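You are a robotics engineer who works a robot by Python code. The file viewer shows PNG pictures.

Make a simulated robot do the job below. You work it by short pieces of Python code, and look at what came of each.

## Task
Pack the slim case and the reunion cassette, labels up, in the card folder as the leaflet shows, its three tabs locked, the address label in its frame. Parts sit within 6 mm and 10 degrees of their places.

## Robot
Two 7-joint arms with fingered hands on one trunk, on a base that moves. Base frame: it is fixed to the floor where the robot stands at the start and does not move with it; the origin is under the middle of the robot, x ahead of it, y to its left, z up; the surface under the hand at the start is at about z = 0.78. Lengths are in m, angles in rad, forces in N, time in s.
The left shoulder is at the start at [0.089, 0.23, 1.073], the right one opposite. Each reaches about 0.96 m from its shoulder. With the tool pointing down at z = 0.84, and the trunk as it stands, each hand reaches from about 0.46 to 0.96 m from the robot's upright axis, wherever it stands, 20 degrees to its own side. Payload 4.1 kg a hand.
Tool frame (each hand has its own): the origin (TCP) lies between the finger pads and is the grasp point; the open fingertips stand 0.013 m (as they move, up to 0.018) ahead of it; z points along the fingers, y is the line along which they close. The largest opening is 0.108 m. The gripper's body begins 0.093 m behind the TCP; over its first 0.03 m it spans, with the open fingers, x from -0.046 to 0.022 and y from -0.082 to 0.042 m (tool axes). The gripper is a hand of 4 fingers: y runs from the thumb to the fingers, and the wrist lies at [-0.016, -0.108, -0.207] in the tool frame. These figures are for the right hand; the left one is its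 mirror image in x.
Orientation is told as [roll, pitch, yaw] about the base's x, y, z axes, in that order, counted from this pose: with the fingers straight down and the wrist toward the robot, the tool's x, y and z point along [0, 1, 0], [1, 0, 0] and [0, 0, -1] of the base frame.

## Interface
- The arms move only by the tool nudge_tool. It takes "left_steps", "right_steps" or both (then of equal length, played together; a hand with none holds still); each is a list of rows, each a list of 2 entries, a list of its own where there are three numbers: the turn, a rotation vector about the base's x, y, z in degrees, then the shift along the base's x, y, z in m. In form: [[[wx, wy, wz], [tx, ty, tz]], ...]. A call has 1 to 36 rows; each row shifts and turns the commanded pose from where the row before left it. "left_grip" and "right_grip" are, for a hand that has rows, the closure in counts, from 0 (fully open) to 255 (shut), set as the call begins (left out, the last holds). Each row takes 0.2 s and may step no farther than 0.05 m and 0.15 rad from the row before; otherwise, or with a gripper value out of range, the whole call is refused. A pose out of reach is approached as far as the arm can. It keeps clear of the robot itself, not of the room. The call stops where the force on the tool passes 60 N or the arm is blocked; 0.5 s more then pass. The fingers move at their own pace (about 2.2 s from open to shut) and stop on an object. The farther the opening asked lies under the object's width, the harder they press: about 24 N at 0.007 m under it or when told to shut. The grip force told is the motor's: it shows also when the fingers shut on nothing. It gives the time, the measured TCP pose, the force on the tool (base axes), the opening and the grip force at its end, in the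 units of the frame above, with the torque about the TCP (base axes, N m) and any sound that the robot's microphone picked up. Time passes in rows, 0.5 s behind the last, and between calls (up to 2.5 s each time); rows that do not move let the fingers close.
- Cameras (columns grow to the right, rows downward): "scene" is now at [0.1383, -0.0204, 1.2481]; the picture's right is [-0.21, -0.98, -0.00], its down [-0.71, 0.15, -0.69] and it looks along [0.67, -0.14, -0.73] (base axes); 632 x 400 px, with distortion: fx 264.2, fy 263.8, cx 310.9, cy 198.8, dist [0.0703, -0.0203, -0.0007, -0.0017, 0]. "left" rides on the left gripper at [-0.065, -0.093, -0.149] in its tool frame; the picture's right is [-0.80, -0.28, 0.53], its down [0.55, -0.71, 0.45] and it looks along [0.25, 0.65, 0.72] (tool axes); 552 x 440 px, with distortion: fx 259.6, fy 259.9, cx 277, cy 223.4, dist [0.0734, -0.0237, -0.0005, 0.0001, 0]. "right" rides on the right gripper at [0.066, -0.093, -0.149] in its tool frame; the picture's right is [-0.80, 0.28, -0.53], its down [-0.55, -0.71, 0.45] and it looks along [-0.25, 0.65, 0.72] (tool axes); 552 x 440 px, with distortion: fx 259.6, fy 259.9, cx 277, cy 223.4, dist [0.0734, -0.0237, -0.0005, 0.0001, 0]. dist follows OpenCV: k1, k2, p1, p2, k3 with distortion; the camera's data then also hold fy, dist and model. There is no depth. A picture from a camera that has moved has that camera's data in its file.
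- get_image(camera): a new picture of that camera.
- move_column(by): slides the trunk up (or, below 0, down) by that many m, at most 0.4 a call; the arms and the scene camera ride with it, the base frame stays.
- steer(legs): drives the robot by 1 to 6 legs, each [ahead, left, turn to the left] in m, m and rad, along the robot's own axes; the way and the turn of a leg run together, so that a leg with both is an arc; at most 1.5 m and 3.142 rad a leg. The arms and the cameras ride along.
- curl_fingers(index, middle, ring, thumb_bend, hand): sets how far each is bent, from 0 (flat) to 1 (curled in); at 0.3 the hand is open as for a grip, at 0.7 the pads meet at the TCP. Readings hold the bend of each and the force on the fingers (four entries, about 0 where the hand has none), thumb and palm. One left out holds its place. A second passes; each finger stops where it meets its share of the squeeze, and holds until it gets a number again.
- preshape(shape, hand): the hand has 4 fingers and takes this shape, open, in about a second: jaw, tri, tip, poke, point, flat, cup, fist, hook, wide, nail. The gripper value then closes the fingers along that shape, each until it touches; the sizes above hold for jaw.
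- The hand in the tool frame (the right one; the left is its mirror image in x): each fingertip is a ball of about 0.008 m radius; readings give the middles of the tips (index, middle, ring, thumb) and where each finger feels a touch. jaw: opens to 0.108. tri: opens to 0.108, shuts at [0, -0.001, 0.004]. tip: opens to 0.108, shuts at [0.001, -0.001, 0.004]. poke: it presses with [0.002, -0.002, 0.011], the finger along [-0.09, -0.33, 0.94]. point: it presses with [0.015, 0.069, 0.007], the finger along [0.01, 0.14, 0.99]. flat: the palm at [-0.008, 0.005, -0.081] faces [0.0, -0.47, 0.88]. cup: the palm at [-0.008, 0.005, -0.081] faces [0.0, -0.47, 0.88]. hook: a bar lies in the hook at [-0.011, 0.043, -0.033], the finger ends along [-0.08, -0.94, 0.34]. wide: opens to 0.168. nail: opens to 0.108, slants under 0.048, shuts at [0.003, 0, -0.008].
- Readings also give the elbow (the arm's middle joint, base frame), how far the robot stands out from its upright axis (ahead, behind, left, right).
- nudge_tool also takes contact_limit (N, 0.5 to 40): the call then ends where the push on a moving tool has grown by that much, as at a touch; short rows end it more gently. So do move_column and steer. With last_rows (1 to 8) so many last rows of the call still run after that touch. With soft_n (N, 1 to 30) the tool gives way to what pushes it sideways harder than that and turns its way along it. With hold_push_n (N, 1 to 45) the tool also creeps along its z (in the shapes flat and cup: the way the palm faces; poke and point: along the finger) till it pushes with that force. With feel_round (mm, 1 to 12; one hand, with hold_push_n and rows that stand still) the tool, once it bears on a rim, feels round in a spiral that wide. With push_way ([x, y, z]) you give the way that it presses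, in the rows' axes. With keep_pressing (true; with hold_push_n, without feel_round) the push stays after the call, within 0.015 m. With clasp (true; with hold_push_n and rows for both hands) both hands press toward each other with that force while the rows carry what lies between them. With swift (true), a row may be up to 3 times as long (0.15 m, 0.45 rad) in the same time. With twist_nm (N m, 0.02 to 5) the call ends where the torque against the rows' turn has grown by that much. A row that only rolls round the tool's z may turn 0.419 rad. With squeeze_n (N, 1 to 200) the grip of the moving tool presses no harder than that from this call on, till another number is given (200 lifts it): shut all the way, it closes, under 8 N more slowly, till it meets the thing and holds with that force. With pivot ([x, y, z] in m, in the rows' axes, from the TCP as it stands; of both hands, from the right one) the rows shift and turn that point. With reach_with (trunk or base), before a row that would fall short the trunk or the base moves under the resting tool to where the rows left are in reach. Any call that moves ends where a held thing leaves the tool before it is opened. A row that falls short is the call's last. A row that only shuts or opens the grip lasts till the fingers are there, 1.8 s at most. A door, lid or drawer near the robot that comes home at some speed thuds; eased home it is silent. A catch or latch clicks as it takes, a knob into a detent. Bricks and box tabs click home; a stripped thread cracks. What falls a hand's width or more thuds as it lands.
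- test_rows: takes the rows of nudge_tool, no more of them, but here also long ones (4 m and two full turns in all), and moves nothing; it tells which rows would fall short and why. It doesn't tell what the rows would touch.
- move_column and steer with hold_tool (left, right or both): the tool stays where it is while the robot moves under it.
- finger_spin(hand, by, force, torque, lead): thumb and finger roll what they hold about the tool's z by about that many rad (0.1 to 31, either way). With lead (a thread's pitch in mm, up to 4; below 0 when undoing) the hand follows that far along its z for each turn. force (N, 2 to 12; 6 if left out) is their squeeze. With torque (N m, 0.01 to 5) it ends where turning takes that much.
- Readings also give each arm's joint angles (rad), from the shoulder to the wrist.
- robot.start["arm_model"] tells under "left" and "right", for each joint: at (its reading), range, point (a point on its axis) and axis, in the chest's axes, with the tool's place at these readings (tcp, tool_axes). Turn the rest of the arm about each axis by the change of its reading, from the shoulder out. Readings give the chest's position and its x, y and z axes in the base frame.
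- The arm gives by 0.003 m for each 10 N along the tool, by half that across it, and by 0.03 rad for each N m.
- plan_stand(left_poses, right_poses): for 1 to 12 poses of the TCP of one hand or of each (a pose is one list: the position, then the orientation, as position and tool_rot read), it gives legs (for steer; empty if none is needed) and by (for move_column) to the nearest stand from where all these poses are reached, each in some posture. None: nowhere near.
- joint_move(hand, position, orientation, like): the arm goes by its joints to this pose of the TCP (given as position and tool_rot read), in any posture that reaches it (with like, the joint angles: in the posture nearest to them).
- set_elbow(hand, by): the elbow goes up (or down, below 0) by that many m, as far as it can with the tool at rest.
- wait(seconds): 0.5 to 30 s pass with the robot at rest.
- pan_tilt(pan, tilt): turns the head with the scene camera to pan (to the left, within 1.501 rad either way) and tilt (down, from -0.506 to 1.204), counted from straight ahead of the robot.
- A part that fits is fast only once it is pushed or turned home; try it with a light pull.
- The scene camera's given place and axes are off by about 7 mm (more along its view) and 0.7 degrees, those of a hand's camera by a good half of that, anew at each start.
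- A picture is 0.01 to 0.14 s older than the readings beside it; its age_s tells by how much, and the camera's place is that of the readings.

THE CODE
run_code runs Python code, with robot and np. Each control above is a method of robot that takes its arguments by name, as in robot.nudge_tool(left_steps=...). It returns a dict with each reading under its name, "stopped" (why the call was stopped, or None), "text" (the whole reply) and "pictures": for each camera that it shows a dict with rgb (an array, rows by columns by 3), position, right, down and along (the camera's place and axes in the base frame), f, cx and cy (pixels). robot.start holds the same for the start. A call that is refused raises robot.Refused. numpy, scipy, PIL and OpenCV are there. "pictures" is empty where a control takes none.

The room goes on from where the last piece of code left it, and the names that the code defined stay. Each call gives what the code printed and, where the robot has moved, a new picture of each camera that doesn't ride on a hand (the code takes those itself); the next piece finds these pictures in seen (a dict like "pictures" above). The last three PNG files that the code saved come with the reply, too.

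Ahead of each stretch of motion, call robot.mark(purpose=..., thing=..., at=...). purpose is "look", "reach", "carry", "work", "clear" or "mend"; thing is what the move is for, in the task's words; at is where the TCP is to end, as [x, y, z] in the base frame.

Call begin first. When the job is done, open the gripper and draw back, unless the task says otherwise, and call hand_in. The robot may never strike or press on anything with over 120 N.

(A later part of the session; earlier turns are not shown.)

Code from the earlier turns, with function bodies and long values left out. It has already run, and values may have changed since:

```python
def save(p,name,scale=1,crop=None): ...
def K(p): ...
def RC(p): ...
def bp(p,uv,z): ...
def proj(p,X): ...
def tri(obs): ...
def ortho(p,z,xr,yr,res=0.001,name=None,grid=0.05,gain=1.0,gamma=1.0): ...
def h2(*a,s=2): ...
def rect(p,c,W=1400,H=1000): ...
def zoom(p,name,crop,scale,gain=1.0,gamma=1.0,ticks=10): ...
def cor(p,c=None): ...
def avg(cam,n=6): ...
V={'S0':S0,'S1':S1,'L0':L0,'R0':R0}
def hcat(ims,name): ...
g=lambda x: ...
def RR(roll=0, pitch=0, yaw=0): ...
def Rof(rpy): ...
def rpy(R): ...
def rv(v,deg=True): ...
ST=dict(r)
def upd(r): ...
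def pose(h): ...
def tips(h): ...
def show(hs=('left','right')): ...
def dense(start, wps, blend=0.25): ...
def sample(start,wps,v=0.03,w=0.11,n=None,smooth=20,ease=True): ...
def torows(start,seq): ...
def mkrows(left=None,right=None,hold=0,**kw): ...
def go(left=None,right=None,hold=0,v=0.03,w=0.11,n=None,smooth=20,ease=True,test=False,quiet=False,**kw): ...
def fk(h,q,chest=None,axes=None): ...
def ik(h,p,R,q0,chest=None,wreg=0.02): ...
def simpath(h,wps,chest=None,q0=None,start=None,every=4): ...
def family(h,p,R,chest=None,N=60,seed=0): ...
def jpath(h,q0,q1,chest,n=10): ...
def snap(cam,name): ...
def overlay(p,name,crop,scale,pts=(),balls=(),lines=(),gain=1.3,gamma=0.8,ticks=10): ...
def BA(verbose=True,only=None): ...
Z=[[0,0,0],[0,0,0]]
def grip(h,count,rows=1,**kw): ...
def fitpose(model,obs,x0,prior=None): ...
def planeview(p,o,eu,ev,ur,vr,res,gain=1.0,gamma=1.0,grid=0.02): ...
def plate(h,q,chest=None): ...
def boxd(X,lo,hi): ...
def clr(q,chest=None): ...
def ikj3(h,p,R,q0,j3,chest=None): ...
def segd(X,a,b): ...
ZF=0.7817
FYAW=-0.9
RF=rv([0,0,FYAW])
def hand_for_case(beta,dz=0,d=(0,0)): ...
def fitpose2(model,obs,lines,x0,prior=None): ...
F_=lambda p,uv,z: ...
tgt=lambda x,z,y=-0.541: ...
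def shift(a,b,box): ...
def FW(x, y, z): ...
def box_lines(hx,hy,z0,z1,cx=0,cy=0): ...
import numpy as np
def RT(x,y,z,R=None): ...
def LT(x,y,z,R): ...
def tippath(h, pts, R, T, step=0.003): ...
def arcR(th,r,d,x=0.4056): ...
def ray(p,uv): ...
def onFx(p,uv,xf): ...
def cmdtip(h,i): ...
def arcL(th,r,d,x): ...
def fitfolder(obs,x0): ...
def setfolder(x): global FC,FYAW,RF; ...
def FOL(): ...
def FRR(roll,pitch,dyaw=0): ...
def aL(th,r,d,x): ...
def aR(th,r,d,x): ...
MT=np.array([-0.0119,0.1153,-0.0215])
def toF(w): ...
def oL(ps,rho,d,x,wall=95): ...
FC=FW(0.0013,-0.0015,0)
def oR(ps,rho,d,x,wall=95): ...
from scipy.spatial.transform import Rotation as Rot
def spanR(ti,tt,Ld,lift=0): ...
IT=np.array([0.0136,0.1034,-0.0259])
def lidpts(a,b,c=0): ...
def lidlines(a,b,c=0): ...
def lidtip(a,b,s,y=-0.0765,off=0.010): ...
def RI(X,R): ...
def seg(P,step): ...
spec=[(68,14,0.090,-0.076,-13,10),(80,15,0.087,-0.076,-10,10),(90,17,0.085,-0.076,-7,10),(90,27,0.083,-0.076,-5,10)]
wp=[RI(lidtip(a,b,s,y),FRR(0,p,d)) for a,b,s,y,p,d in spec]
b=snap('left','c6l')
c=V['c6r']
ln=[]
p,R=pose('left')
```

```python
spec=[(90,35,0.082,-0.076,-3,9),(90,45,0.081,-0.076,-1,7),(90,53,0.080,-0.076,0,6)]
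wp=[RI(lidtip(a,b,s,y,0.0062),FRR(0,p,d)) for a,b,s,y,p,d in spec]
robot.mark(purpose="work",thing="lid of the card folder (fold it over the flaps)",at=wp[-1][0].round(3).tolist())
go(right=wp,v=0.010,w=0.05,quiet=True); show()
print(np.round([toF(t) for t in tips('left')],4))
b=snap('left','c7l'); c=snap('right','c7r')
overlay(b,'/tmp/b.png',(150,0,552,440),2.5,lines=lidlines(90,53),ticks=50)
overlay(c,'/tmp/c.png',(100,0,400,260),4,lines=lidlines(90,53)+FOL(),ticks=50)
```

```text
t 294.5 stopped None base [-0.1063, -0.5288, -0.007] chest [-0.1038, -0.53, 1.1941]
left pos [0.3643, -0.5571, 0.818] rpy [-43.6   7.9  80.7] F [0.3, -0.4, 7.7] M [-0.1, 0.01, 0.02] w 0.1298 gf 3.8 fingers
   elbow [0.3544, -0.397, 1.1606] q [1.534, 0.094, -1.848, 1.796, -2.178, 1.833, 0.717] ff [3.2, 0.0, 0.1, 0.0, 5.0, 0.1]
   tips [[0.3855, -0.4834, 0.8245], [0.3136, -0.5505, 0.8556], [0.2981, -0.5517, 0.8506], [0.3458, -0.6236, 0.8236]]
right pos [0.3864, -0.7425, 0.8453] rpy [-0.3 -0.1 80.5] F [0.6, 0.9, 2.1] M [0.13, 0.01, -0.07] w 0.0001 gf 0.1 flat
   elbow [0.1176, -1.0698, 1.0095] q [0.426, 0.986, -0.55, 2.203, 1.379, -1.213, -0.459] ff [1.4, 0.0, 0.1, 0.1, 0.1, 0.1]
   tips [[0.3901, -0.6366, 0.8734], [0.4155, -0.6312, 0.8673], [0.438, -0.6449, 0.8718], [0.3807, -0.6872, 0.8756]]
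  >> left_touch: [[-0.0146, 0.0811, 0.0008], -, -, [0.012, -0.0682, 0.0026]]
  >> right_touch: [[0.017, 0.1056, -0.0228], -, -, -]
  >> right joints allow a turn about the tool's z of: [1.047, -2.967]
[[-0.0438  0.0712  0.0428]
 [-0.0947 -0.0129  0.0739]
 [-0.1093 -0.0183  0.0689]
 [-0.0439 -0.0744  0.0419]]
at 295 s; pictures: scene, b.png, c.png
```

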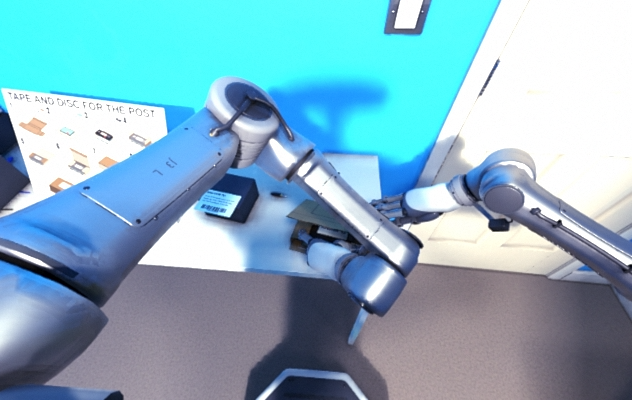

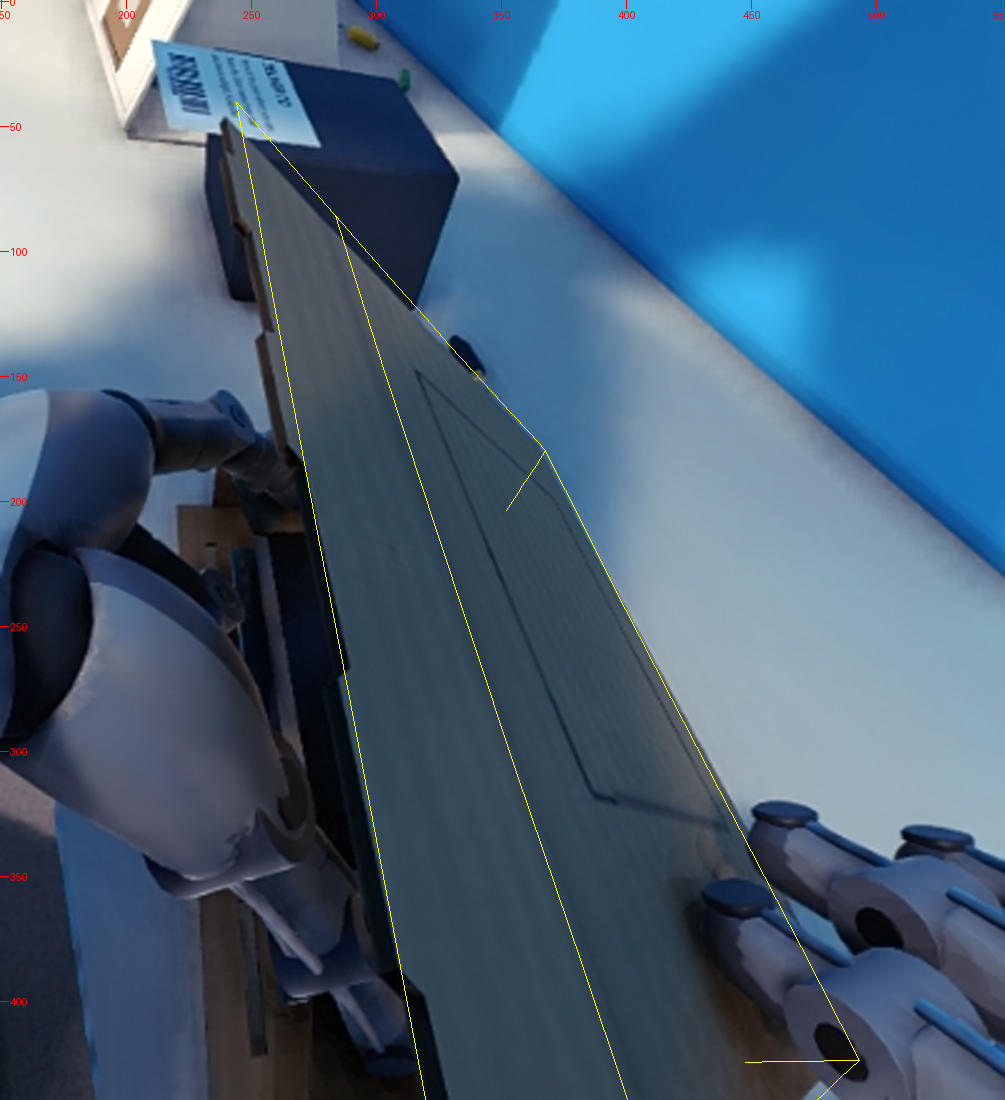

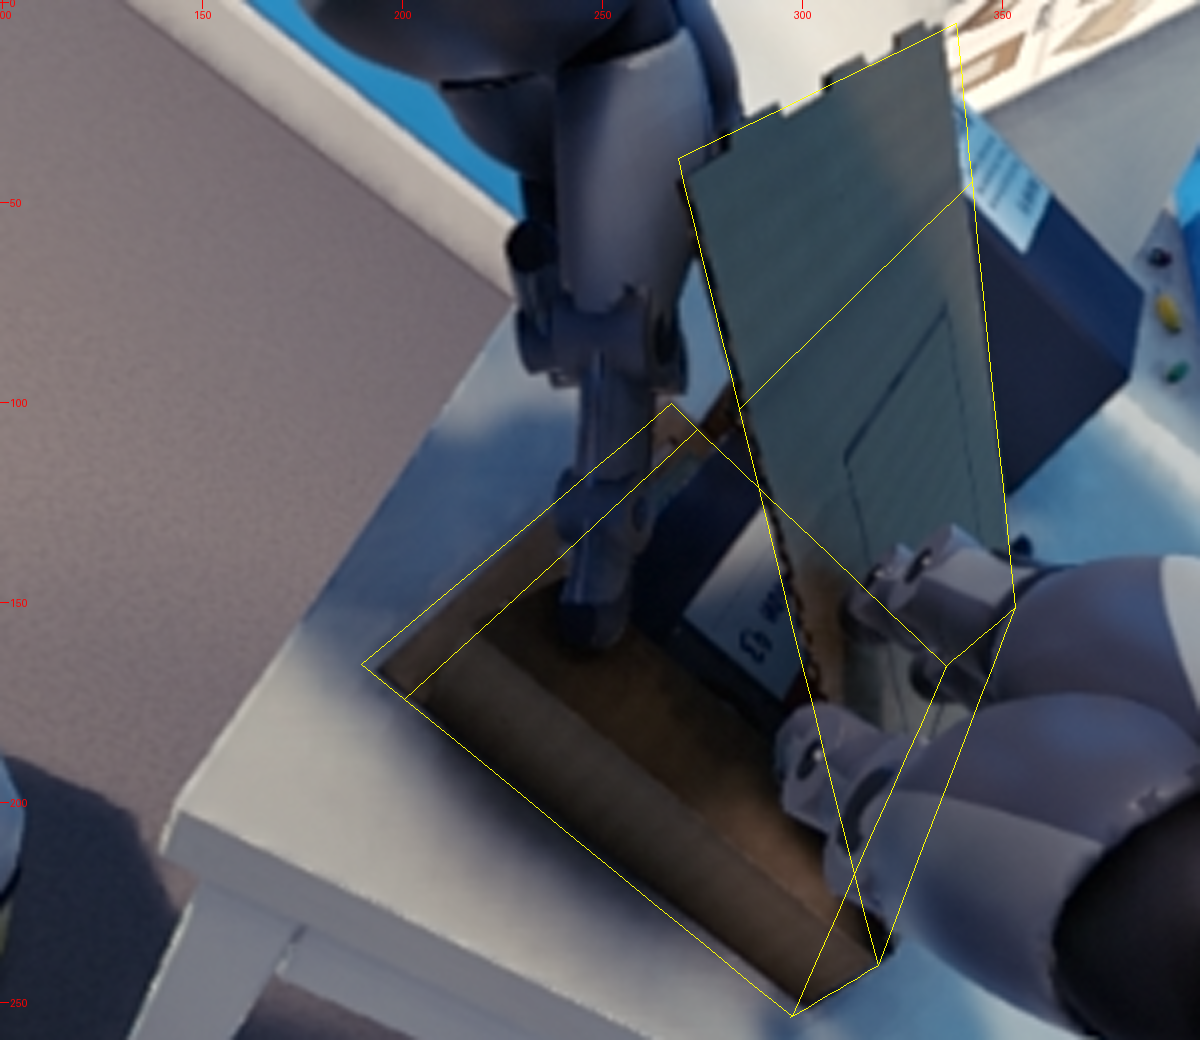

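```python
TT=np.array([0.008,-0.068,-0.001]); TI=np.array([-0.0115,0.0635,0.003])
def LTH(xf,yf,zf,lean,lift=0):
    R=spanR(TI,TT,lean,lift); return (FW(xf,yf,zf)-R@TT,R)
p,R=pose('left'); print(np.degrees(rpy(R)) if 0 else '', 'cmd thumb',toF(cmdtip('left',3)).round(4))
for ln_ in (44,30,20):
    print(ln_,np.round(np.degrees(Rot.from_matrix(spanR(TI,TT,ln_)@R.T).as_rotvec())@RF,1))
wp=[LTH(-0.047,-0.074,0.050,43),LTH(-0.062,-0.074,0.062,43),LTH(-0.09,-0.072,0.066,40),LTH(-0.13,-0.068,0.066,30),LTH(-0.125,-0.066,0.066,20),LTH(-0.098,-0.066,0.048,18),LTH(-0.095,-0.066,0.02,25),LTH(-0.076,-0.066,0.012,30)]
simpath('left',wp,every=1)
go(left=wp,test=True)
```

```text
cmd thumb [-0.0448 -0.0741  0.0373]
44 [3.3 0.2 0.8]
30 [ 3.4 14.2  0.4]
20 [ 3.4 24.2  0.1]
0 [ 0.36  -0.555  0.826] err 0.000 q [ 1.55  0.08 -1.84  1.78 -2.15  1.86  0.7 ] elbow [ 0.352 -0.4    1.165] wrist [ 0.194 -0.623  0.976]
1 [ 0.347 -0.552  0.841] err 0.000 q [ 1.56  0.08 -1.82  1.82 -2.1   1.91  0.71] elbow [ 0.352 -0.405  1.172] wrist [ 0.182 -0.626  0.99 ]
2 [ 0.32  -0.543  0.847] err 0.000 q [ 1.56  0.08 -1.8   1.88 -2.05  1.94  0.74] elbow [ 0.352 -0.403  1.17 ] wrist [ 0.163 -0.618  1.003]
3 [ 0.295 -0.533  0.847] err 0.000 q [ 1.54  0.1  -1.77  1.93 -1.98  1.94  0.71] elbow [ 0.354 -0.395  1.168] wrist [ 0.155 -0.614  1.016]
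4 [ 0.282 -0.527  0.848] err 0.000 q [ 1.53  0.13 -1.74  1.93 -1.91  1.92  0.64] elbow [ 0.357 -0.385  1.168] wrist [ 0.16  -0.613  1.028]
5 [ 0.286 -0.527  0.848] err 0.000 q [ 1.53  0.16 -1.72  1.89 -1.85  1.89  0.52] elbow [ 0.36  -0.372  1.171] wrist [ 0.183 -0.618  1.037]
6 [ 0.308 -0.533  0.833] err 0.000 q [ 1.52  0.18 -1.72  1.8  -1.86  1.85  0.39] elbow [ 0.361 -0.365  1.169] wrist [ 0.214 -0.627  1.026]
7 [ 0.315 -0.535  0.808] err 0.000 q [ 1.49  0.14 -1.78  1.78 -1.95  1.83  0.46] elbow [ 0.357 -0.374  1.152] wrist [ 0.205 -0.624  0.994]
8 [ 0.326 -0.538  0.797] err 0.000 q [ 1.48  0.12 -1.81  1.76 -2.02  1.83  0.51] elbow [ 0.354 -0.381  1.146] wrist [ 0.203 -0.623  0.977]
9 [ 0.334 -0.54   0.794] err 0.000 q [ 1.48  0.11 -1.82  1.74 -2.04  1.82  0.52] elbow [ 0.354 -0.383  1.144] wrist [ 0.204 -0.624  0.97 ]
10 rows: every row is in reach
left fingertips at the last pose, as now bent (base frame): [[0.355, -0.467, 0.8], [0.292, -0.538, 0.838], [0.275, -0.539, 0.835], [0.315, -0.607, 0.79]]
at 295 s; pictures: scene
```

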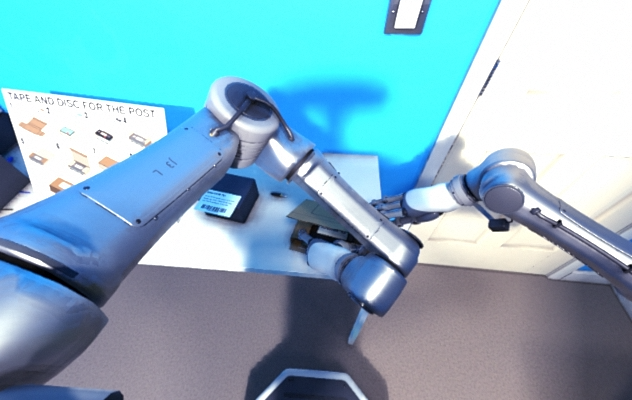

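```python
def cmdpose(h,i=1):
    # commanded pose estimated from commanded fingertips (as now bent)
    t=robot.test_rows(**{h+'_steps':[Z]}); k=[k for k in t if k.startswith(h+' fingertips at')][0]
    W=np.array(t[k]); T=np.array(ST[h+'_fingertips'])
    r,_=Rot.align_vectors(W-W.mean(0),T-T.mean(0)); R=r.as_matrix()
    return W.mean(0)-R@T.mean(0),R
pl,Rl0=pose('left'); pc,Rc=cmdpose('left'); print('left cmd-meas',(pc-pl).round(4),np.degrees(Rot.from_matrix(Rc@Rl0.T).as_rotvec()).round(2))
def shiftF(dx,dy,dz): return [[0,0,0],(RF@np.array([dx,dy,dz])).round(6).tolist()]
lr=[shiftF(0,0,0.0015)]*3+[shiftF(-0.001,0,0.002),shiftF(-0.002,0,0.003),shiftF(-0.004,0,0.004),shiftF(-0.006,0,0.005),shiftF(-0.008,0,0.004),shiftF(-0.011,0,0.002),shiftF(-0.011,0.001,0.001),shiftF(-0.007,0.001,0)]
bs=[53,53,53,53,53,53,53.5,54.5,56.5,59.5,62]
seq=[RI(lidtip(90,b,0.080,-0.076,0.0062),FRR(0,0+(b-53)*0.1,6-(b-53)*0.15)) for b in bs]
rr=torows(seq[0],seq)
robot.mark(purpose="clear",thing="flaps of the card folder (lid takes them over)",at=(pl+RF@np.array([-0.05,0.002,0.022])).round(3).tolist())
upd(robot.nudge_tool(left_steps=lr,right_steps=rr)); show()
print(np.round([toF(t) for t in tips('left')],4),ST['left_fingertips'])
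b=snap('left','c8l'); c=snap('right','c8r')
overlay(b,'/tmp/b.png',(150,0,552,440),2.5,lines=lidlines(90,62),ticks=50)
overlay(c,'/tmp/c.png',(100,0,400,260),4,lines=lidlines(90,62)+FOL(),ticks=50)
```

```text
left cmd-meas [-0.0011  0.0007 -0.0045] [0.08 0.33 0.15]
t 296.4 stopped stopped in row 7 (left hand): the held thing left the tool; the commanded pose is now the measured one base [-0.1064, -0.5288, -0.007] chest [-0.1013, -0.5309, 1.1944]
left pos [0.3581, -0.5561, 0.8265] rpy [-43.4   7.8  80.6] F [0.0, -0.4, 0.2] M [-0.01, -0.03, 0.02] w 0.1264 gf 0.1 fingers
   elbow [0.3549, -0.3944, 1.1674] q [1.546, 0.098, -1.838, 1.824, -2.162, 1.85, 0.728] ff [0.1, 0.0, 0.1, 0.0, 0.1, 0.1]
   tips [[0.3771, -0.4851, 0.8301], [0.3075, -0.5494, 0.8642], [0.292, -0.5506, 0.8593], [0.3418, -0.6208, 0.8298]]
right pos [0.3869, -0.7426, 0.8458] rpy [-0.2 -0.3 80.4] F [0.2, -0.7, 2.1] M [0.09, 0.03, -0.06] w 0.0001 gf 0.0 flat
   elbow [0.1167, -1.0657, 1.0112] q [0.424, 0.986, -0.545, 2.203, 1.386, -1.211, -0.461] ff [1.5, 0.0, 0.1, 0.0, 0.0, 0.0]
   tips [[0.3924, -0.6383, 0.8725], [0.4162, -0.6314, 0.8681], [0.4386, -0.6452, 0.8725], [0.3813, -0.6874, 0.8763]]
  >> right_touch: [[0.0161, 0.1036, -0.0208], -, -, -]
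  >> left joints allow a turn about the tool's z of: [1.222, -4.363]
  >> right joints allow a turn about the tool's z of: [1.047, -2.967]
  >> stopped in row 7 (left hand): the held thing left the tool; the commanded pose is now the measured one
[[-0.0514  0.0674  0.0484]
 [-0.1009 -0.0135  0.0825]
 [-0.1155 -0.0188  0.0776]
 [-0.0485 -0.0728  0.0481]] [[-0.0145, 0.072, -0.0049], [0.0115, -0.0068, -0.062], [0.0262, -0.0098, -0.0685], [0.008, -0.0663, 0.0004]]
at 296 s; pictures: scene, b.png, c.png
```

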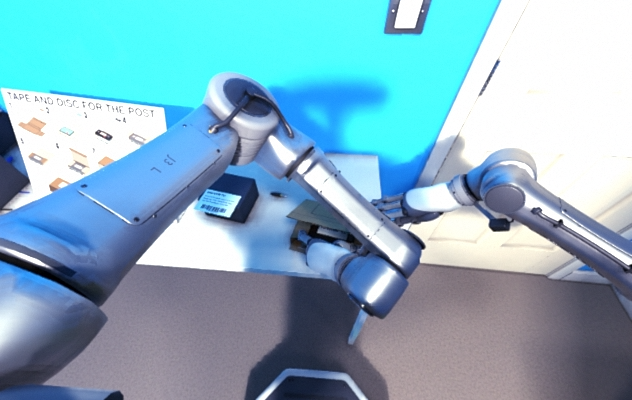

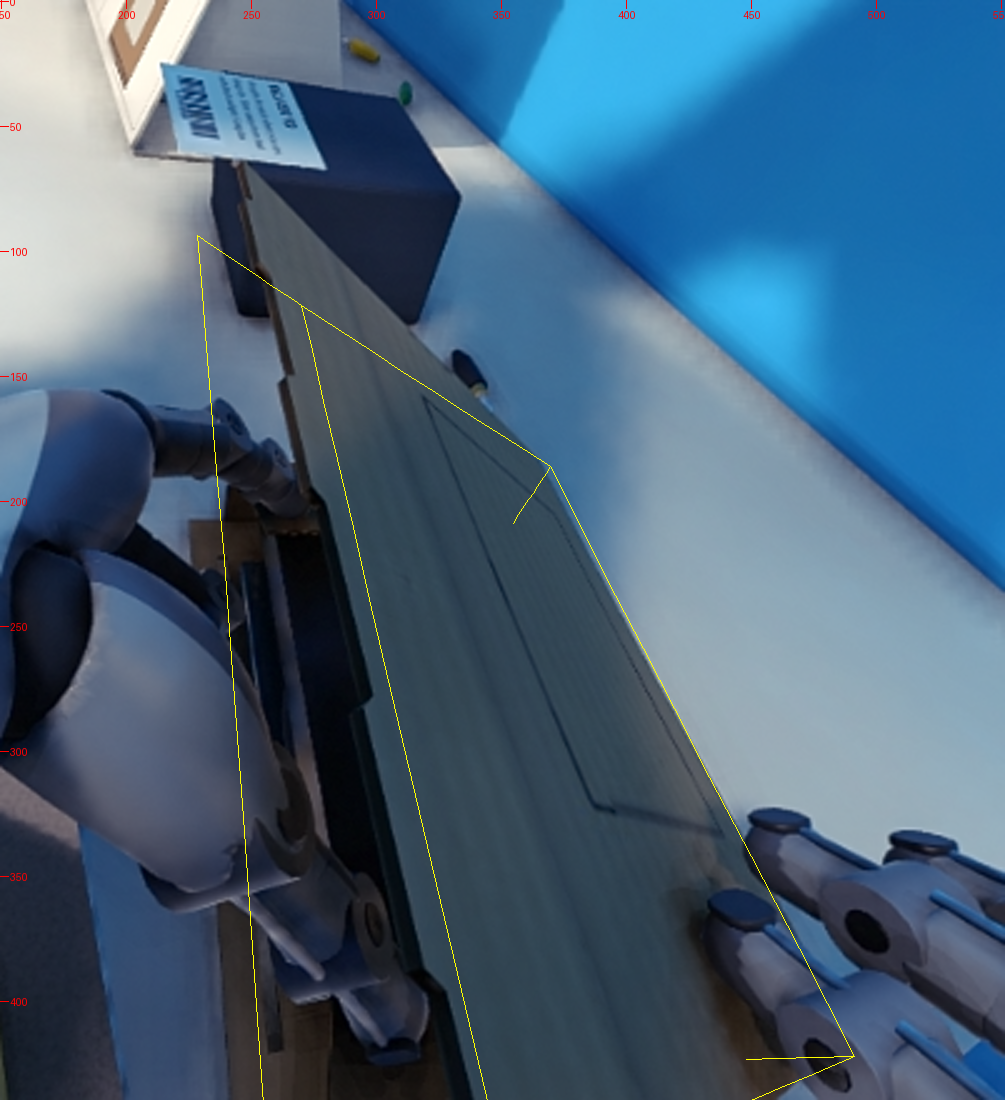

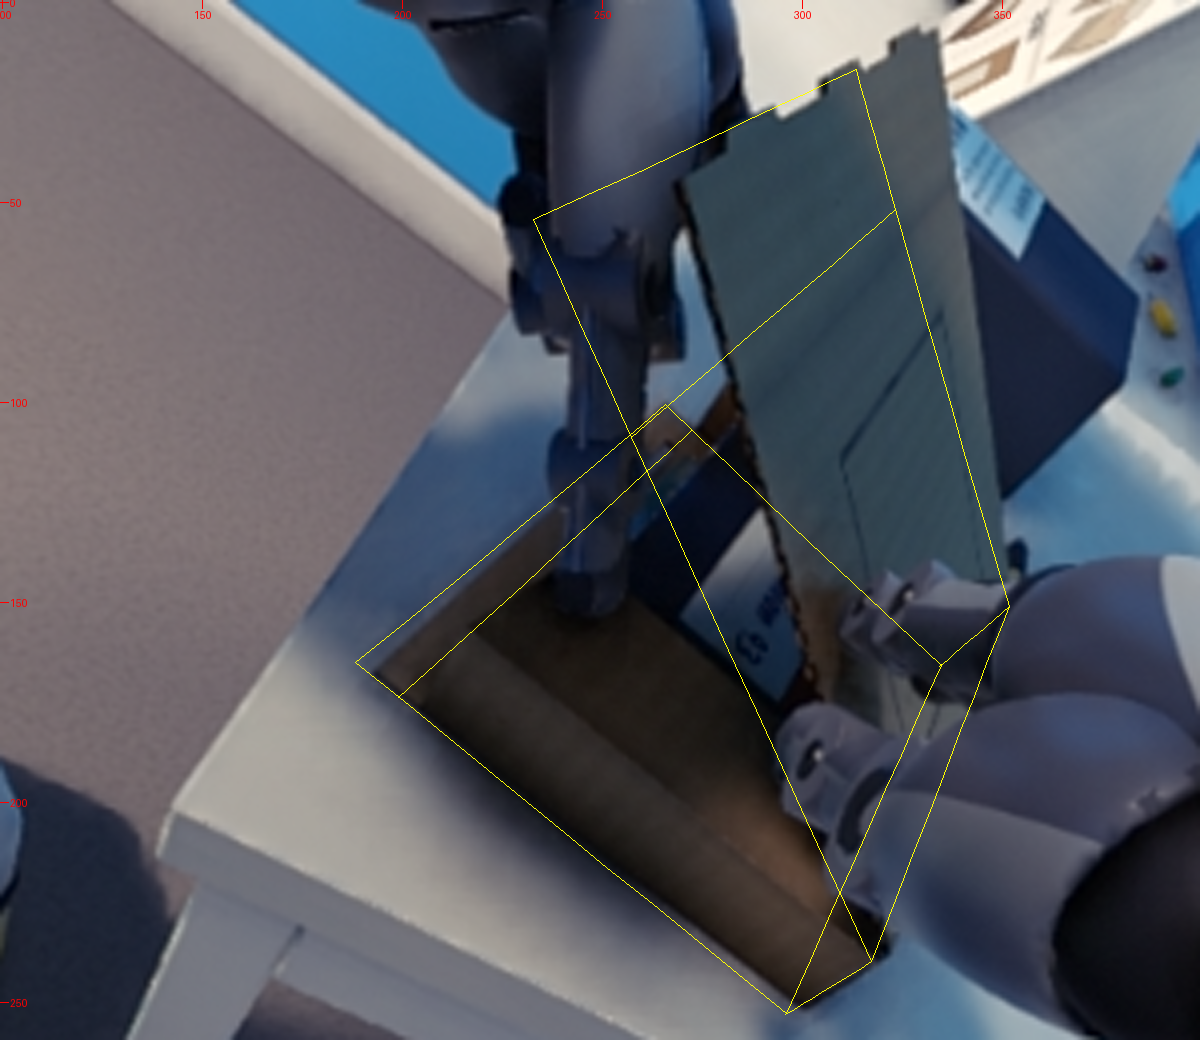

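```python
wl=[LTH(-0.062,-0.073,0.058,43),LTH(-0.09,-0.071,0.064,40),LTH(-0.132,-0.068,0.066,31)]
sl=sample(pose('left'),wl,n=8)
sl+=sample(sl[-1],[LTH(-0.132,-0.066,0.066,22)],n=7)
def Rlid(b): 
    f=(b-53)/37; return FRR(0,4*f,6*(1-f))
def offl(b): return np.interp(b,[53,75,90],[0.0062,0.0066,0.0125])
bs=[53,53,53.5,55,57.5,61,65,69,73,77,81,84.5,87.5,89.3,90]
sr=[RI(lidtip(90,b,0.080,-0.076,offl(b)),Rlid(b)) for b in bs]
for w in sr[-6:]: print(np.round([toF(w[0]+w[1]@np.array(t)) for t in [IT,MT]],4).tolist())
robot.mark(purpose="work",thing="lid of the card folder (lay it flat)",at=sr[-1][0].round(3).tolist())
upd(robot.nudge_tool(left_steps=torows(pose('left'),sl),right_steps=torows(pose('right'),sr))); show()
print(np.round([toF(t) for t in tips('left')],4),ST['left_fingertips']); print(np.round([toF(t) for t in tips('right')],4))
b=snap('left','c9l'); c=snap('right','c9r')
overlay(b,'/tmp/b.png',(150,0,552,440),2.5,lines=lidlines(90,90)+FOL(),ticks=50)
overlay(c,'/tmp/c.png',(100,0,400,260),4,lines=lidlines(90,90)+FOL(),ticks=50)
```

```text
[[-0.0103, -0.076, 0.0614], [0.0148, -0.0634, 0.0565]]
[[-0.0116, -0.076, 0.0576], [0.0136, -0.0637, 0.0526]]
[[-0.0126, -0.076, 0.0542], [0.0127, -0.064, 0.0491]]
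[[-0.0134, -0.076, 0.0512], [0.012, -0.0642, 0.0461]]
[[-0.0138, -0.076, 0.0495], [0.0116, -0.0644, 0.0442]]
[[-0.014, -0.076, 0.0487], [0.0115, -0.0644, 0.0435]]
t 300.4 stopped None base [-0.1063, -0.5287, -0.007] chest [-0.1033, -0.5313, 1.1935]
left pos [0.2792, -0.5243, 0.8467] rpy [-22.    1.4  82.8] F [0.5, 0.2, 0.5] M [-0.01, -0.01, -0.04] w 0.1263 gf 0.0 fingers
   elbow [0.3523, -0.4061, 1.2177] q [1.682, 0.12, -1.84, 1.923, -1.742, 1.721, 0.609] ff [0.1, 0.0, 0.0, 0.0, 0.0, 0.0]
   tips [[0.3008, -0.454, 0.8548], [0.2449, -0.5255, 0.9], [0.2286, -0.5264, 0.9006], [0.2637, -0.5892, 0.845]]
right pos [0.3594, -0.7367, 0.8126] rpy [-0.3  3.7 74.4] F [0.1, -0.2, 3.6] M [0.33, -0.14, -0.1] w 0.1035 gf 0.0 flat
   elbow [0.0965, -1.0682, 0.9865] q [0.349, 0.963, -0.614, 2.285, 1.161, -1.215, -0.283] ff [0.0, 3.3, 0.0, 0.0, 0.1, 0.0]
   tips [[0.3748, -0.6317, 0.8328], [0.4006, -0.628, 0.827], [0.4215, -0.6437, 0.8321], [0.3602, -0.6793, 0.8393]]
  >> right_touch: [-, [-0.0114, 0.1149, -0.0149], -, -]
  >> left joints allow a turn about the tool's z of: [1.222, -3.84]
  >> right joints allow a turn about the tool's z of: [1.222, -2.967]
[[-0.1333  0.0765  0.0731]
 [-0.1676 -0.0074  0.1183]
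 [-0.1831 -0.0128  0.1189]
 [-0.1323 -0.0637  0.0633]] [[-0.0154, 0.0722, -0.0045], [0.0115, -0.0068, -0.062], [0.0262, -0.0098, -0.0685], [0.008, -0.0663, 0.0004]]
[[-0.0138 -0.0743  0.0511]
 [ 0.0101 -0.0638  0.0453]
 [ 0.0345 -0.0733  0.0504]
 [-0.015  -0.1241  0.0576]]
at 300 s; pictures: scene, b.png, c.png
```

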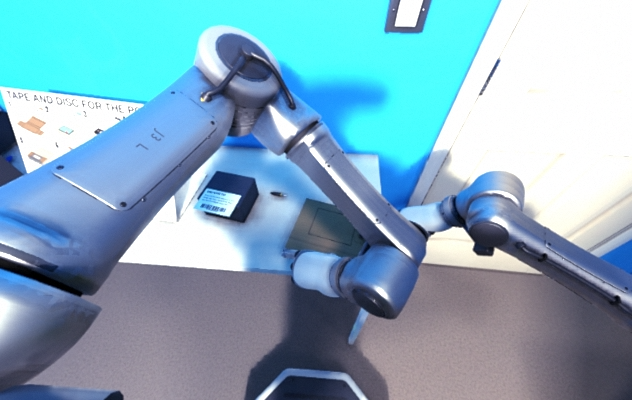

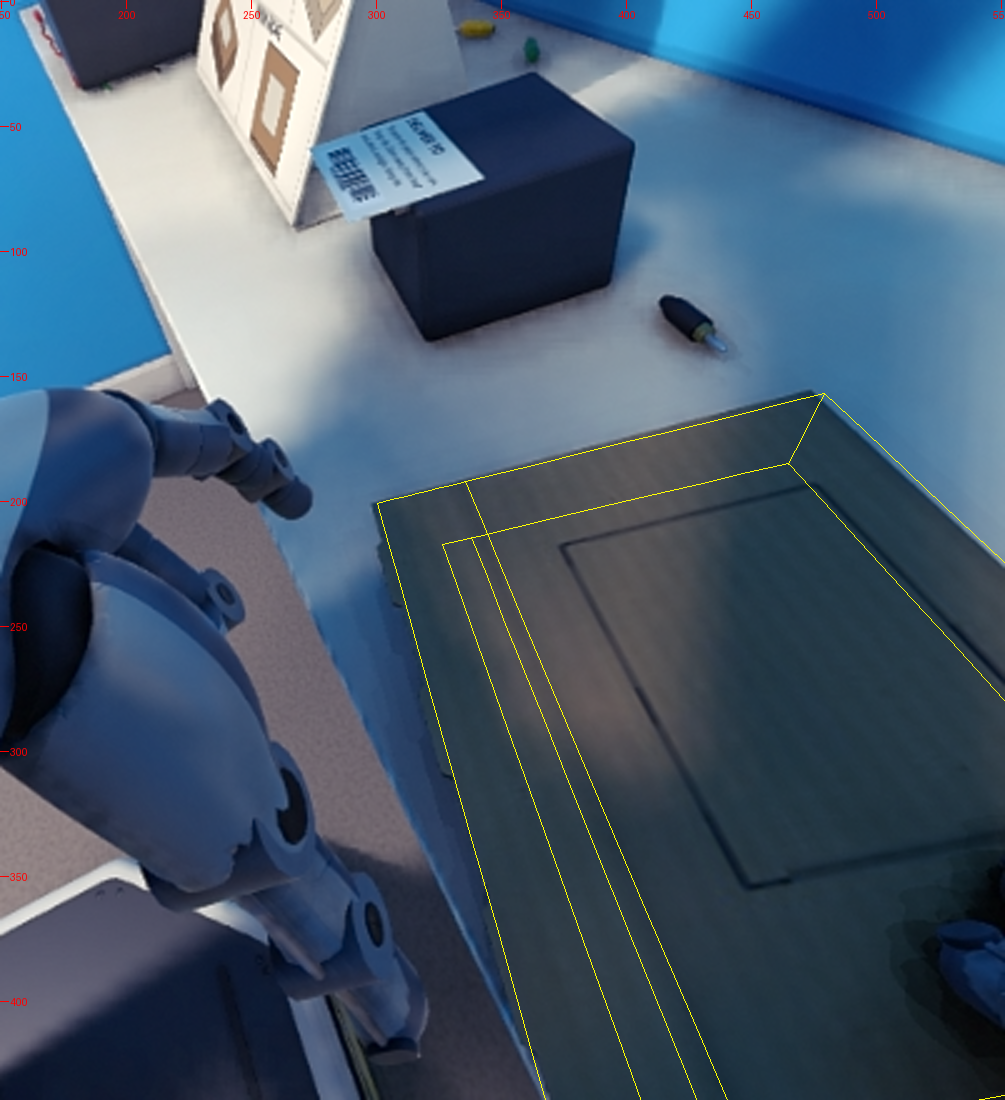

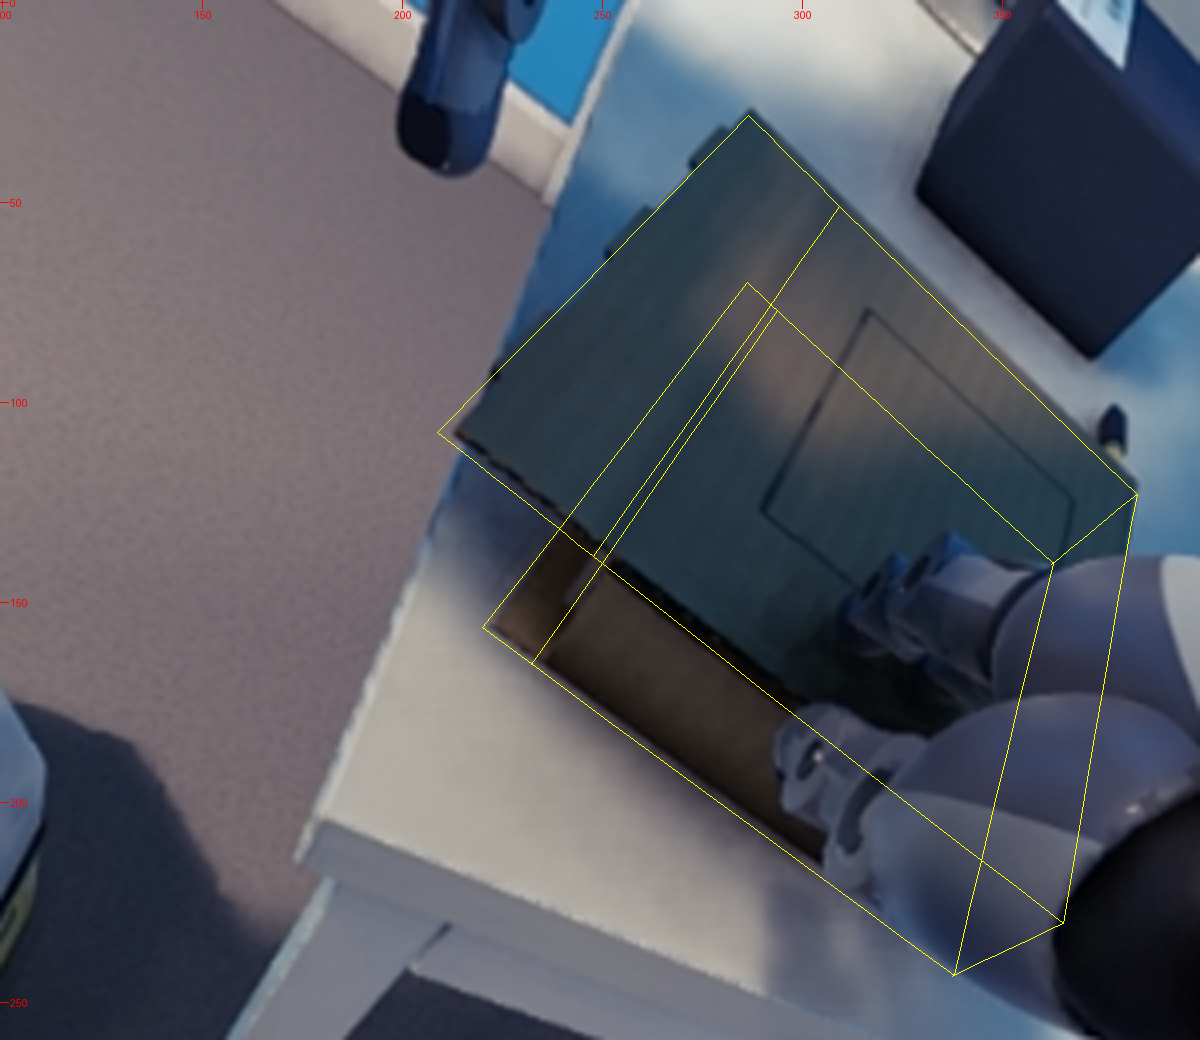

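```python
zoom(V['c9l'],'/tmp/a.png',(290,145,552,440),4.5,gain=2.2,gamma=0.9,ticks=10)
zoom(V['c9r'],'/tmp/b.png',(200,15,400,225),6,gain=2.2,gamma=0.9,ticks=10)
```

```text
at 300 s; pictures: a.png, b.png
```

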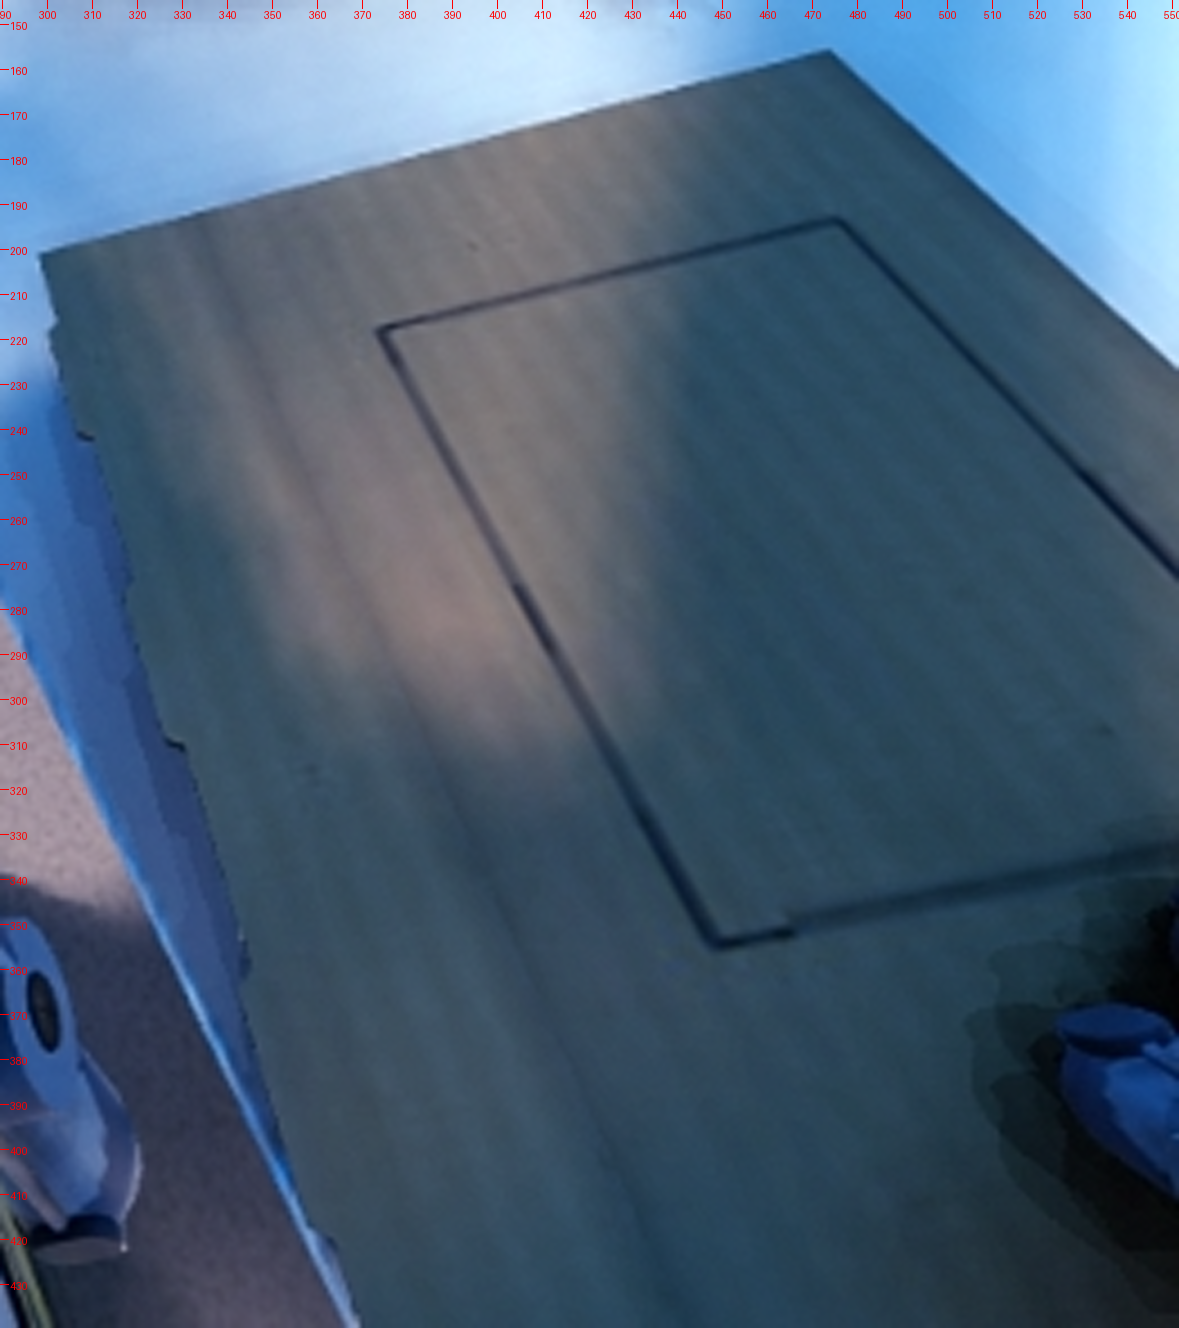

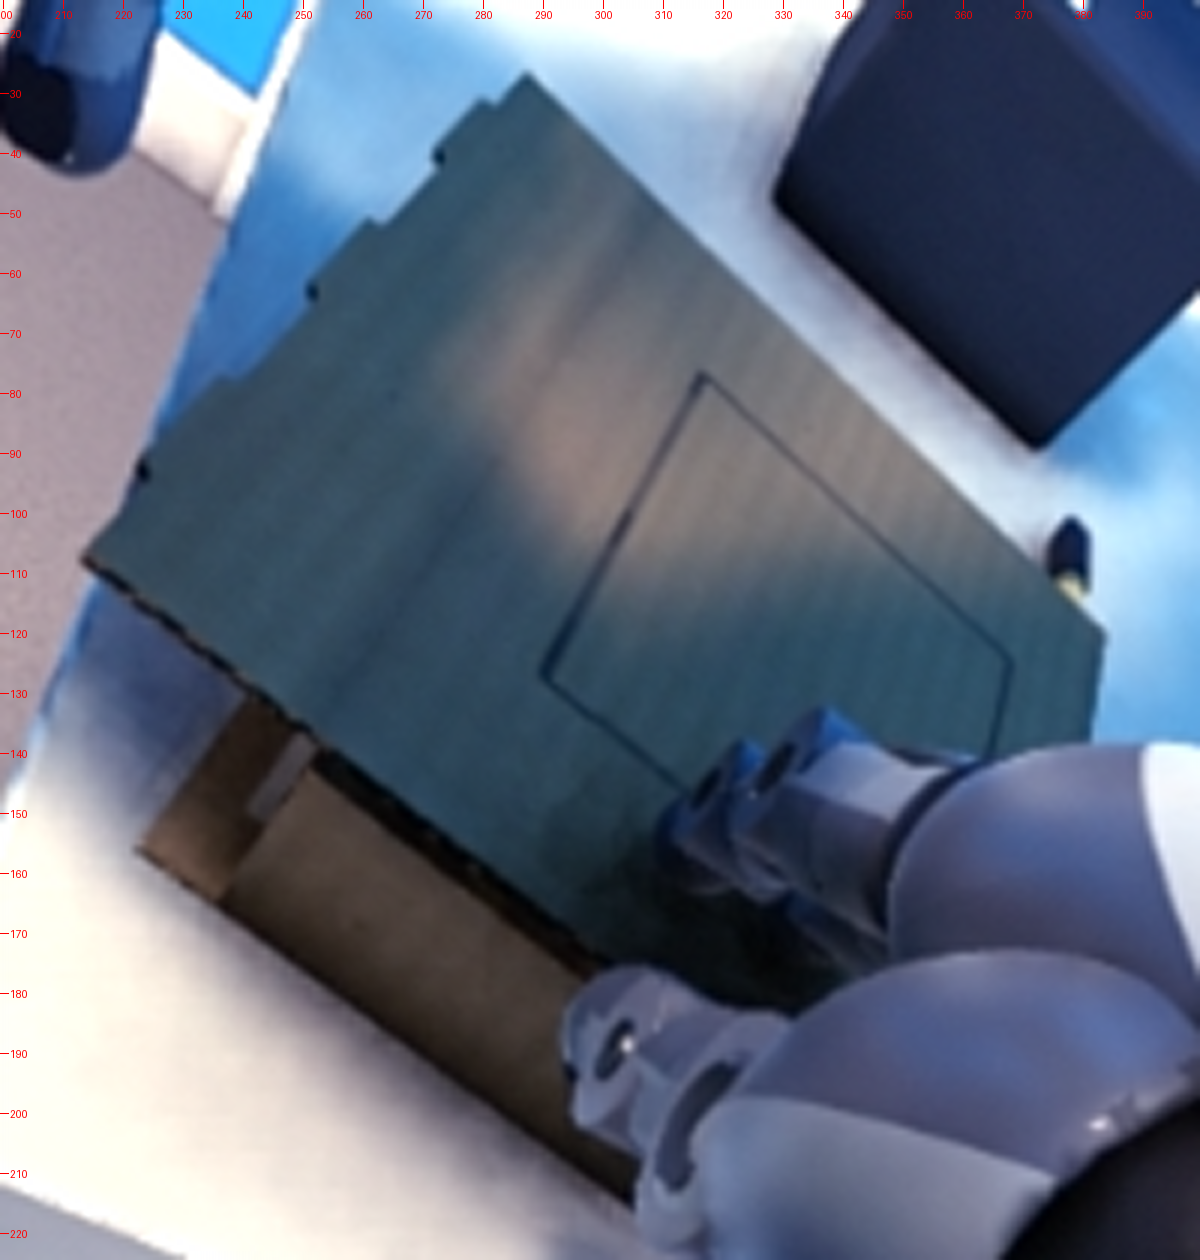

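```python
l,r=V['c9l'],V['c9r']
for n,a,b in [('far-left corner',(298.2,201),(287.3,26.5)),('back-left',(473.8,155.5),(383.8,120)),('frame FL',(374,218),(316.3,76.8)),('frame BL',(475.5,193.3),(368,124.7)),('frame FR',(449,354.2),(290.3,127.3)),('tab mid R',(326.5,309),(250.5,62.5)),('tab left R',(306.5,241),(271.3,40))]:
    X,e=tri([(l,np.array(a)),(r,np.array(b))]); print(n,toF(X).round(4),e)
for z in (0.038,):
    print('L',F_(l,[(298.2,201),(473.8,155.5),(374,218),(475.5,193.3),(449,354.2),(334,192),(400,345),(435,425)],ZF+z))
    print('R',F_(r,[(287.3,26.5),(213,107),(383.8,120),(316.3,76.8),(368,124.7),(290.3,127.3),(253,135),(306,48)],ZF+z))
print('R lip corner, wall foot, slot',F_(r,[(222,156),(236,165),(240.5,149.5),(243.5,151.3)],ZF))
print('wall top',F_(r,[(251,142.5)],ZF+0.034))
```

```text
far-left corner [-0.1053  0.097   0.0382] [array([ 0.9, -0.6]), array([-0.9, -0.4])]
back-left [0.0631 0.1009 0.0373] [array([ 0.9, -0.7]), array([-0.6,  0. ])]
frame FL [-0.046   0.0554  0.0387] [array([ 0.6, -0.4]), array([-0.5, -0.1])]
frame BL [0.0391 0.0574 0.0381] [array([ 1.3, -0.8]), array([-0.9, -0. ])]
frame FR [-0.0438 -0.0538  0.0394] [array([ 1. , -0.4]), array([-0.7, -0.2])]
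tab mid R [-0.1062 -0.0132  0.0373] [array([ 1. , -0.5]), array([-0.8, -0.4])]
tab left R [-0.1075  0.049   0.0366] [array([ 0.9, -0.5]), array([-0.8, -0.4])]
L [[-0.1063, 0.0968], [0.0614, 0.0997], [-0.0464, 0.0556], [0.0378, 0.0569], [-0.044, -0.0537], [-0.0701, 0.0972], [-0.0685, -0.0445], [-0.0681, -0.0836]]
R [[-0.1044, 0.0984], [-0.1018, -0.0966], [0.0636, 0.1005], [-0.0453, 0.0575], [0.0404, 0.0591], [-0.043, -0.0512], [-0.0663, -0.0928], [-0.0732, 0.0928]]
R lip corner, wall foot, slot [[-0.0781, -0.0962], [-0.0637, -0.0948], [-0.0684, -0.0749], [-0.0652, -0.0743]]
wall top [[-0.0642, -0.0968]]
at 300 s; pictures: none, as the robot has not moved
```

```python
c_=FW(-0.0005,0.0015,0); setfolder([c_[0],c_[1],np.radians(FYAW+0.8)]); print(FC,FYAW)
TT=np.array([0.008,-0.0663,0.0004]); TI=np.array([-0.0154,0.0722,-0.0045])
CX,CZ=-0.0675,0.037
def wallpt(g,r,off):
    g=np.radians(g); return CX-r*np.cos(g)-off*np.sin(g), CZ-r*np.sin(g)+off*np.cos(g)
def LW(g,r,off,lean,y=-0.068):
    x,z=wallpt(g,r,off); return LTH(x,y,z,lean)
s1=sample(pose('left'),[LTH(-0.112,-0.067,0.060,19),LTH(-0.098,-0.068,0.052,17)],n=5)
gs=[-5,2,10,19,28,37,46,54,60]
s2=[LW(g,0.029,np.interp(g,[0,60],[0.0078,0.0085]),np.interp(g,[0,60],[17,25])) for g in gs]
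sl=s1+s2
for w in sl: print(np.round([toF(w[0]+w[1]@t) for t in (TT,TI,np.array([0.03,0.02,-0.028]))],4).tolist())
rr=[shiftF(0,0,-0.001)]*4+[shiftF(0,0,-0.0005)]+[Z]*(len(sl)-5)
robot.mark(purpose="work",thing="front wall of the card folder (fold it down)",at=sl[-1][0].round(3).tolist())
upd(robot.nudge_tool(left_steps=torows(pose('left'),sl),right_steps=rr)); show()
print(np.round([toF(t) for t in tips('left')],4),ST['left_fingertips']); print(np.round([toF(t) for t in tips('right')],4))
b=snap('left','d0l'); c=snap('right','d0r')
overlay(b,'/tmp/b.png',(180,130,552,440),3,lines=lidlines(90,90,60),ticks=50,gain=2)
overlay(c,'/tmp/c.png',(180,10,400,230),5,lines=lidlines(90,90,60),ticks=50,gain=2)
```

```text
[ 0.40818498 -0.56227248  0.7817    ] -14.95788321717202
[[-0.129, -0.064, 0.0627], [-0.1282, 0.0763, 0.0708], [-0.1714, 0.0179, 0.078]]
[[-0.1212, -0.0654, 0.0615], [-0.1208, 0.0751, 0.0659], [-0.1637, 0.0167, 0.0755]]
[[-0.1096, -0.0671, 0.0584], [-0.1096, 0.0734, 0.0587], [-0.152, 0.0152, 0.0712]]
[[-0.1017, -0.0677, 0.0541], [-0.1017, 0.0728, 0.0541], [-0.1438, 0.0146, 0.0676]]
[[-0.098, -0.068, 0.052], [-0.098, 0.0725, 0.052], [-0.14, 0.0144, 0.0659]]
[[-0.0957, -0.068, 0.0473], [-0.0957, 0.0725, 0.0473], [-0.1377, 0.0144, 0.0612]]
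[[-0.0968, -0.068, 0.0438], [-0.0968, 0.0725, 0.0438], [-0.1388, 0.0144, 0.0575]]
[[-0.0974, -0.068, 0.0398], [-0.0974, 0.0725, 0.0398], [-0.1397, 0.0144, 0.0527]]
[[-0.0975, -0.068, 0.0351], [-0.0975, 0.0725, 0.0351], [-0.1401, 0.0144, 0.0472]]
[[-0.0969, -0.068, 0.0306], [-0.0969, 0.0725, 0.0306], [-0.1397, 0.0144, 0.0417]]
[[-0.0956, -0.068, 0.0261], [-0.0956, 0.0725, 0.0261], [-0.1386, 0.0144, 0.0363]]
[[-0.0936, -0.068, 0.0219], [-0.0936, 0.0725, 0.0219], [-0.1368, 0.0144, 0.0312]]
[[-0.0914, -0.068, 0.0185], [-0.0914, 0.0725, 0.0185], [-0.1347, 0.0144, 0.027]]
[[-0.0894, -0.068, 0.0161], [-0.0894, 0.0725, 0.0161], [-0.1328, 0.0144, 0.024]]
t 303.6 stopped None base [-0.1064, -0.5287, -0.007] chest [-0.1048, -0.5312, 1.1924]
left pos [0.3183, -0.5384, 0.7969] rpy [-24.5   5.9  83.1] F [-2.4, 1.1, 3.1] M [0.06, -0.03, 0.05] w 0.1277 gf 1.8 fingers
   elbow [0.3564, -0.3956, 1.1866] q [1.609, 0.119, -1.897, 1.798, -1.883, 1.625, 0.564] ff [2.2, 0.0, 0.0, 0.0, 1.9, 0.0]
   tips [[0.3364, -0.4668, 0.7989], [0.2822, -0.5355, 0.849], [0.2659, -0.5365, 0.8491], [0.3032, -0.6043, 0.801]]
right pos [0.3587, -0.7371, 0.8096] rpy [-0.2  2.9 74.7] F [-1.0, 0.7, 7.3] M [0.75, -0.3, 0.11] w 0.1035 gf 0.1 flat
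   elbow [0.0952, -1.0671, 0.9843] q [0.34, 0.963, -0.609, 2.271, 1.175, -1.196, -0.307] ff [0.0, 6.9, 0.0, 0.1, 0.0, 0.1]
   tips [[0.3736, -0.6323, 0.8312], [0.4011, -0.6281, 0.8245], [0.4203, -0.6441, 0.8304], [0.3591, -0.68, 0.8371]]
  >> left_touch: [[-0.0183, 0.0786, 0.002], -, -, [0.0045, -0.0673, 0.0057]]
  >> right_touch: [-, [-0.0118, 0.115, -0.0154], -, -]
  >> left joints allow a turn about the tool's z of: [1.396, -4.189]
  >> right joints allow a turn about the tool's z of: [0.873, -2.618]
[[-0.094   0.0737  0.0172]
 [-0.1286 -0.0066  0.0673]
 [-0.1441 -0.0119  0.0674]
 [-0.0906 -0.0677  0.0193]] [[-0.0124, 0.0727, -0.0048], [0.0115, -0.0068, -0.062], [0.0262, -0.0098, -0.0685], [0.0076, -0.0673, -0.0003]]
[[-0.0154 -0.0765  0.0495]
 [ 0.0101 -0.0654  0.0428]
 [ 0.0329 -0.0759  0.0487]
 [-0.017  -0.1264  0.0554]]
at 304 s; pictures: scene, b.png, c.png
```

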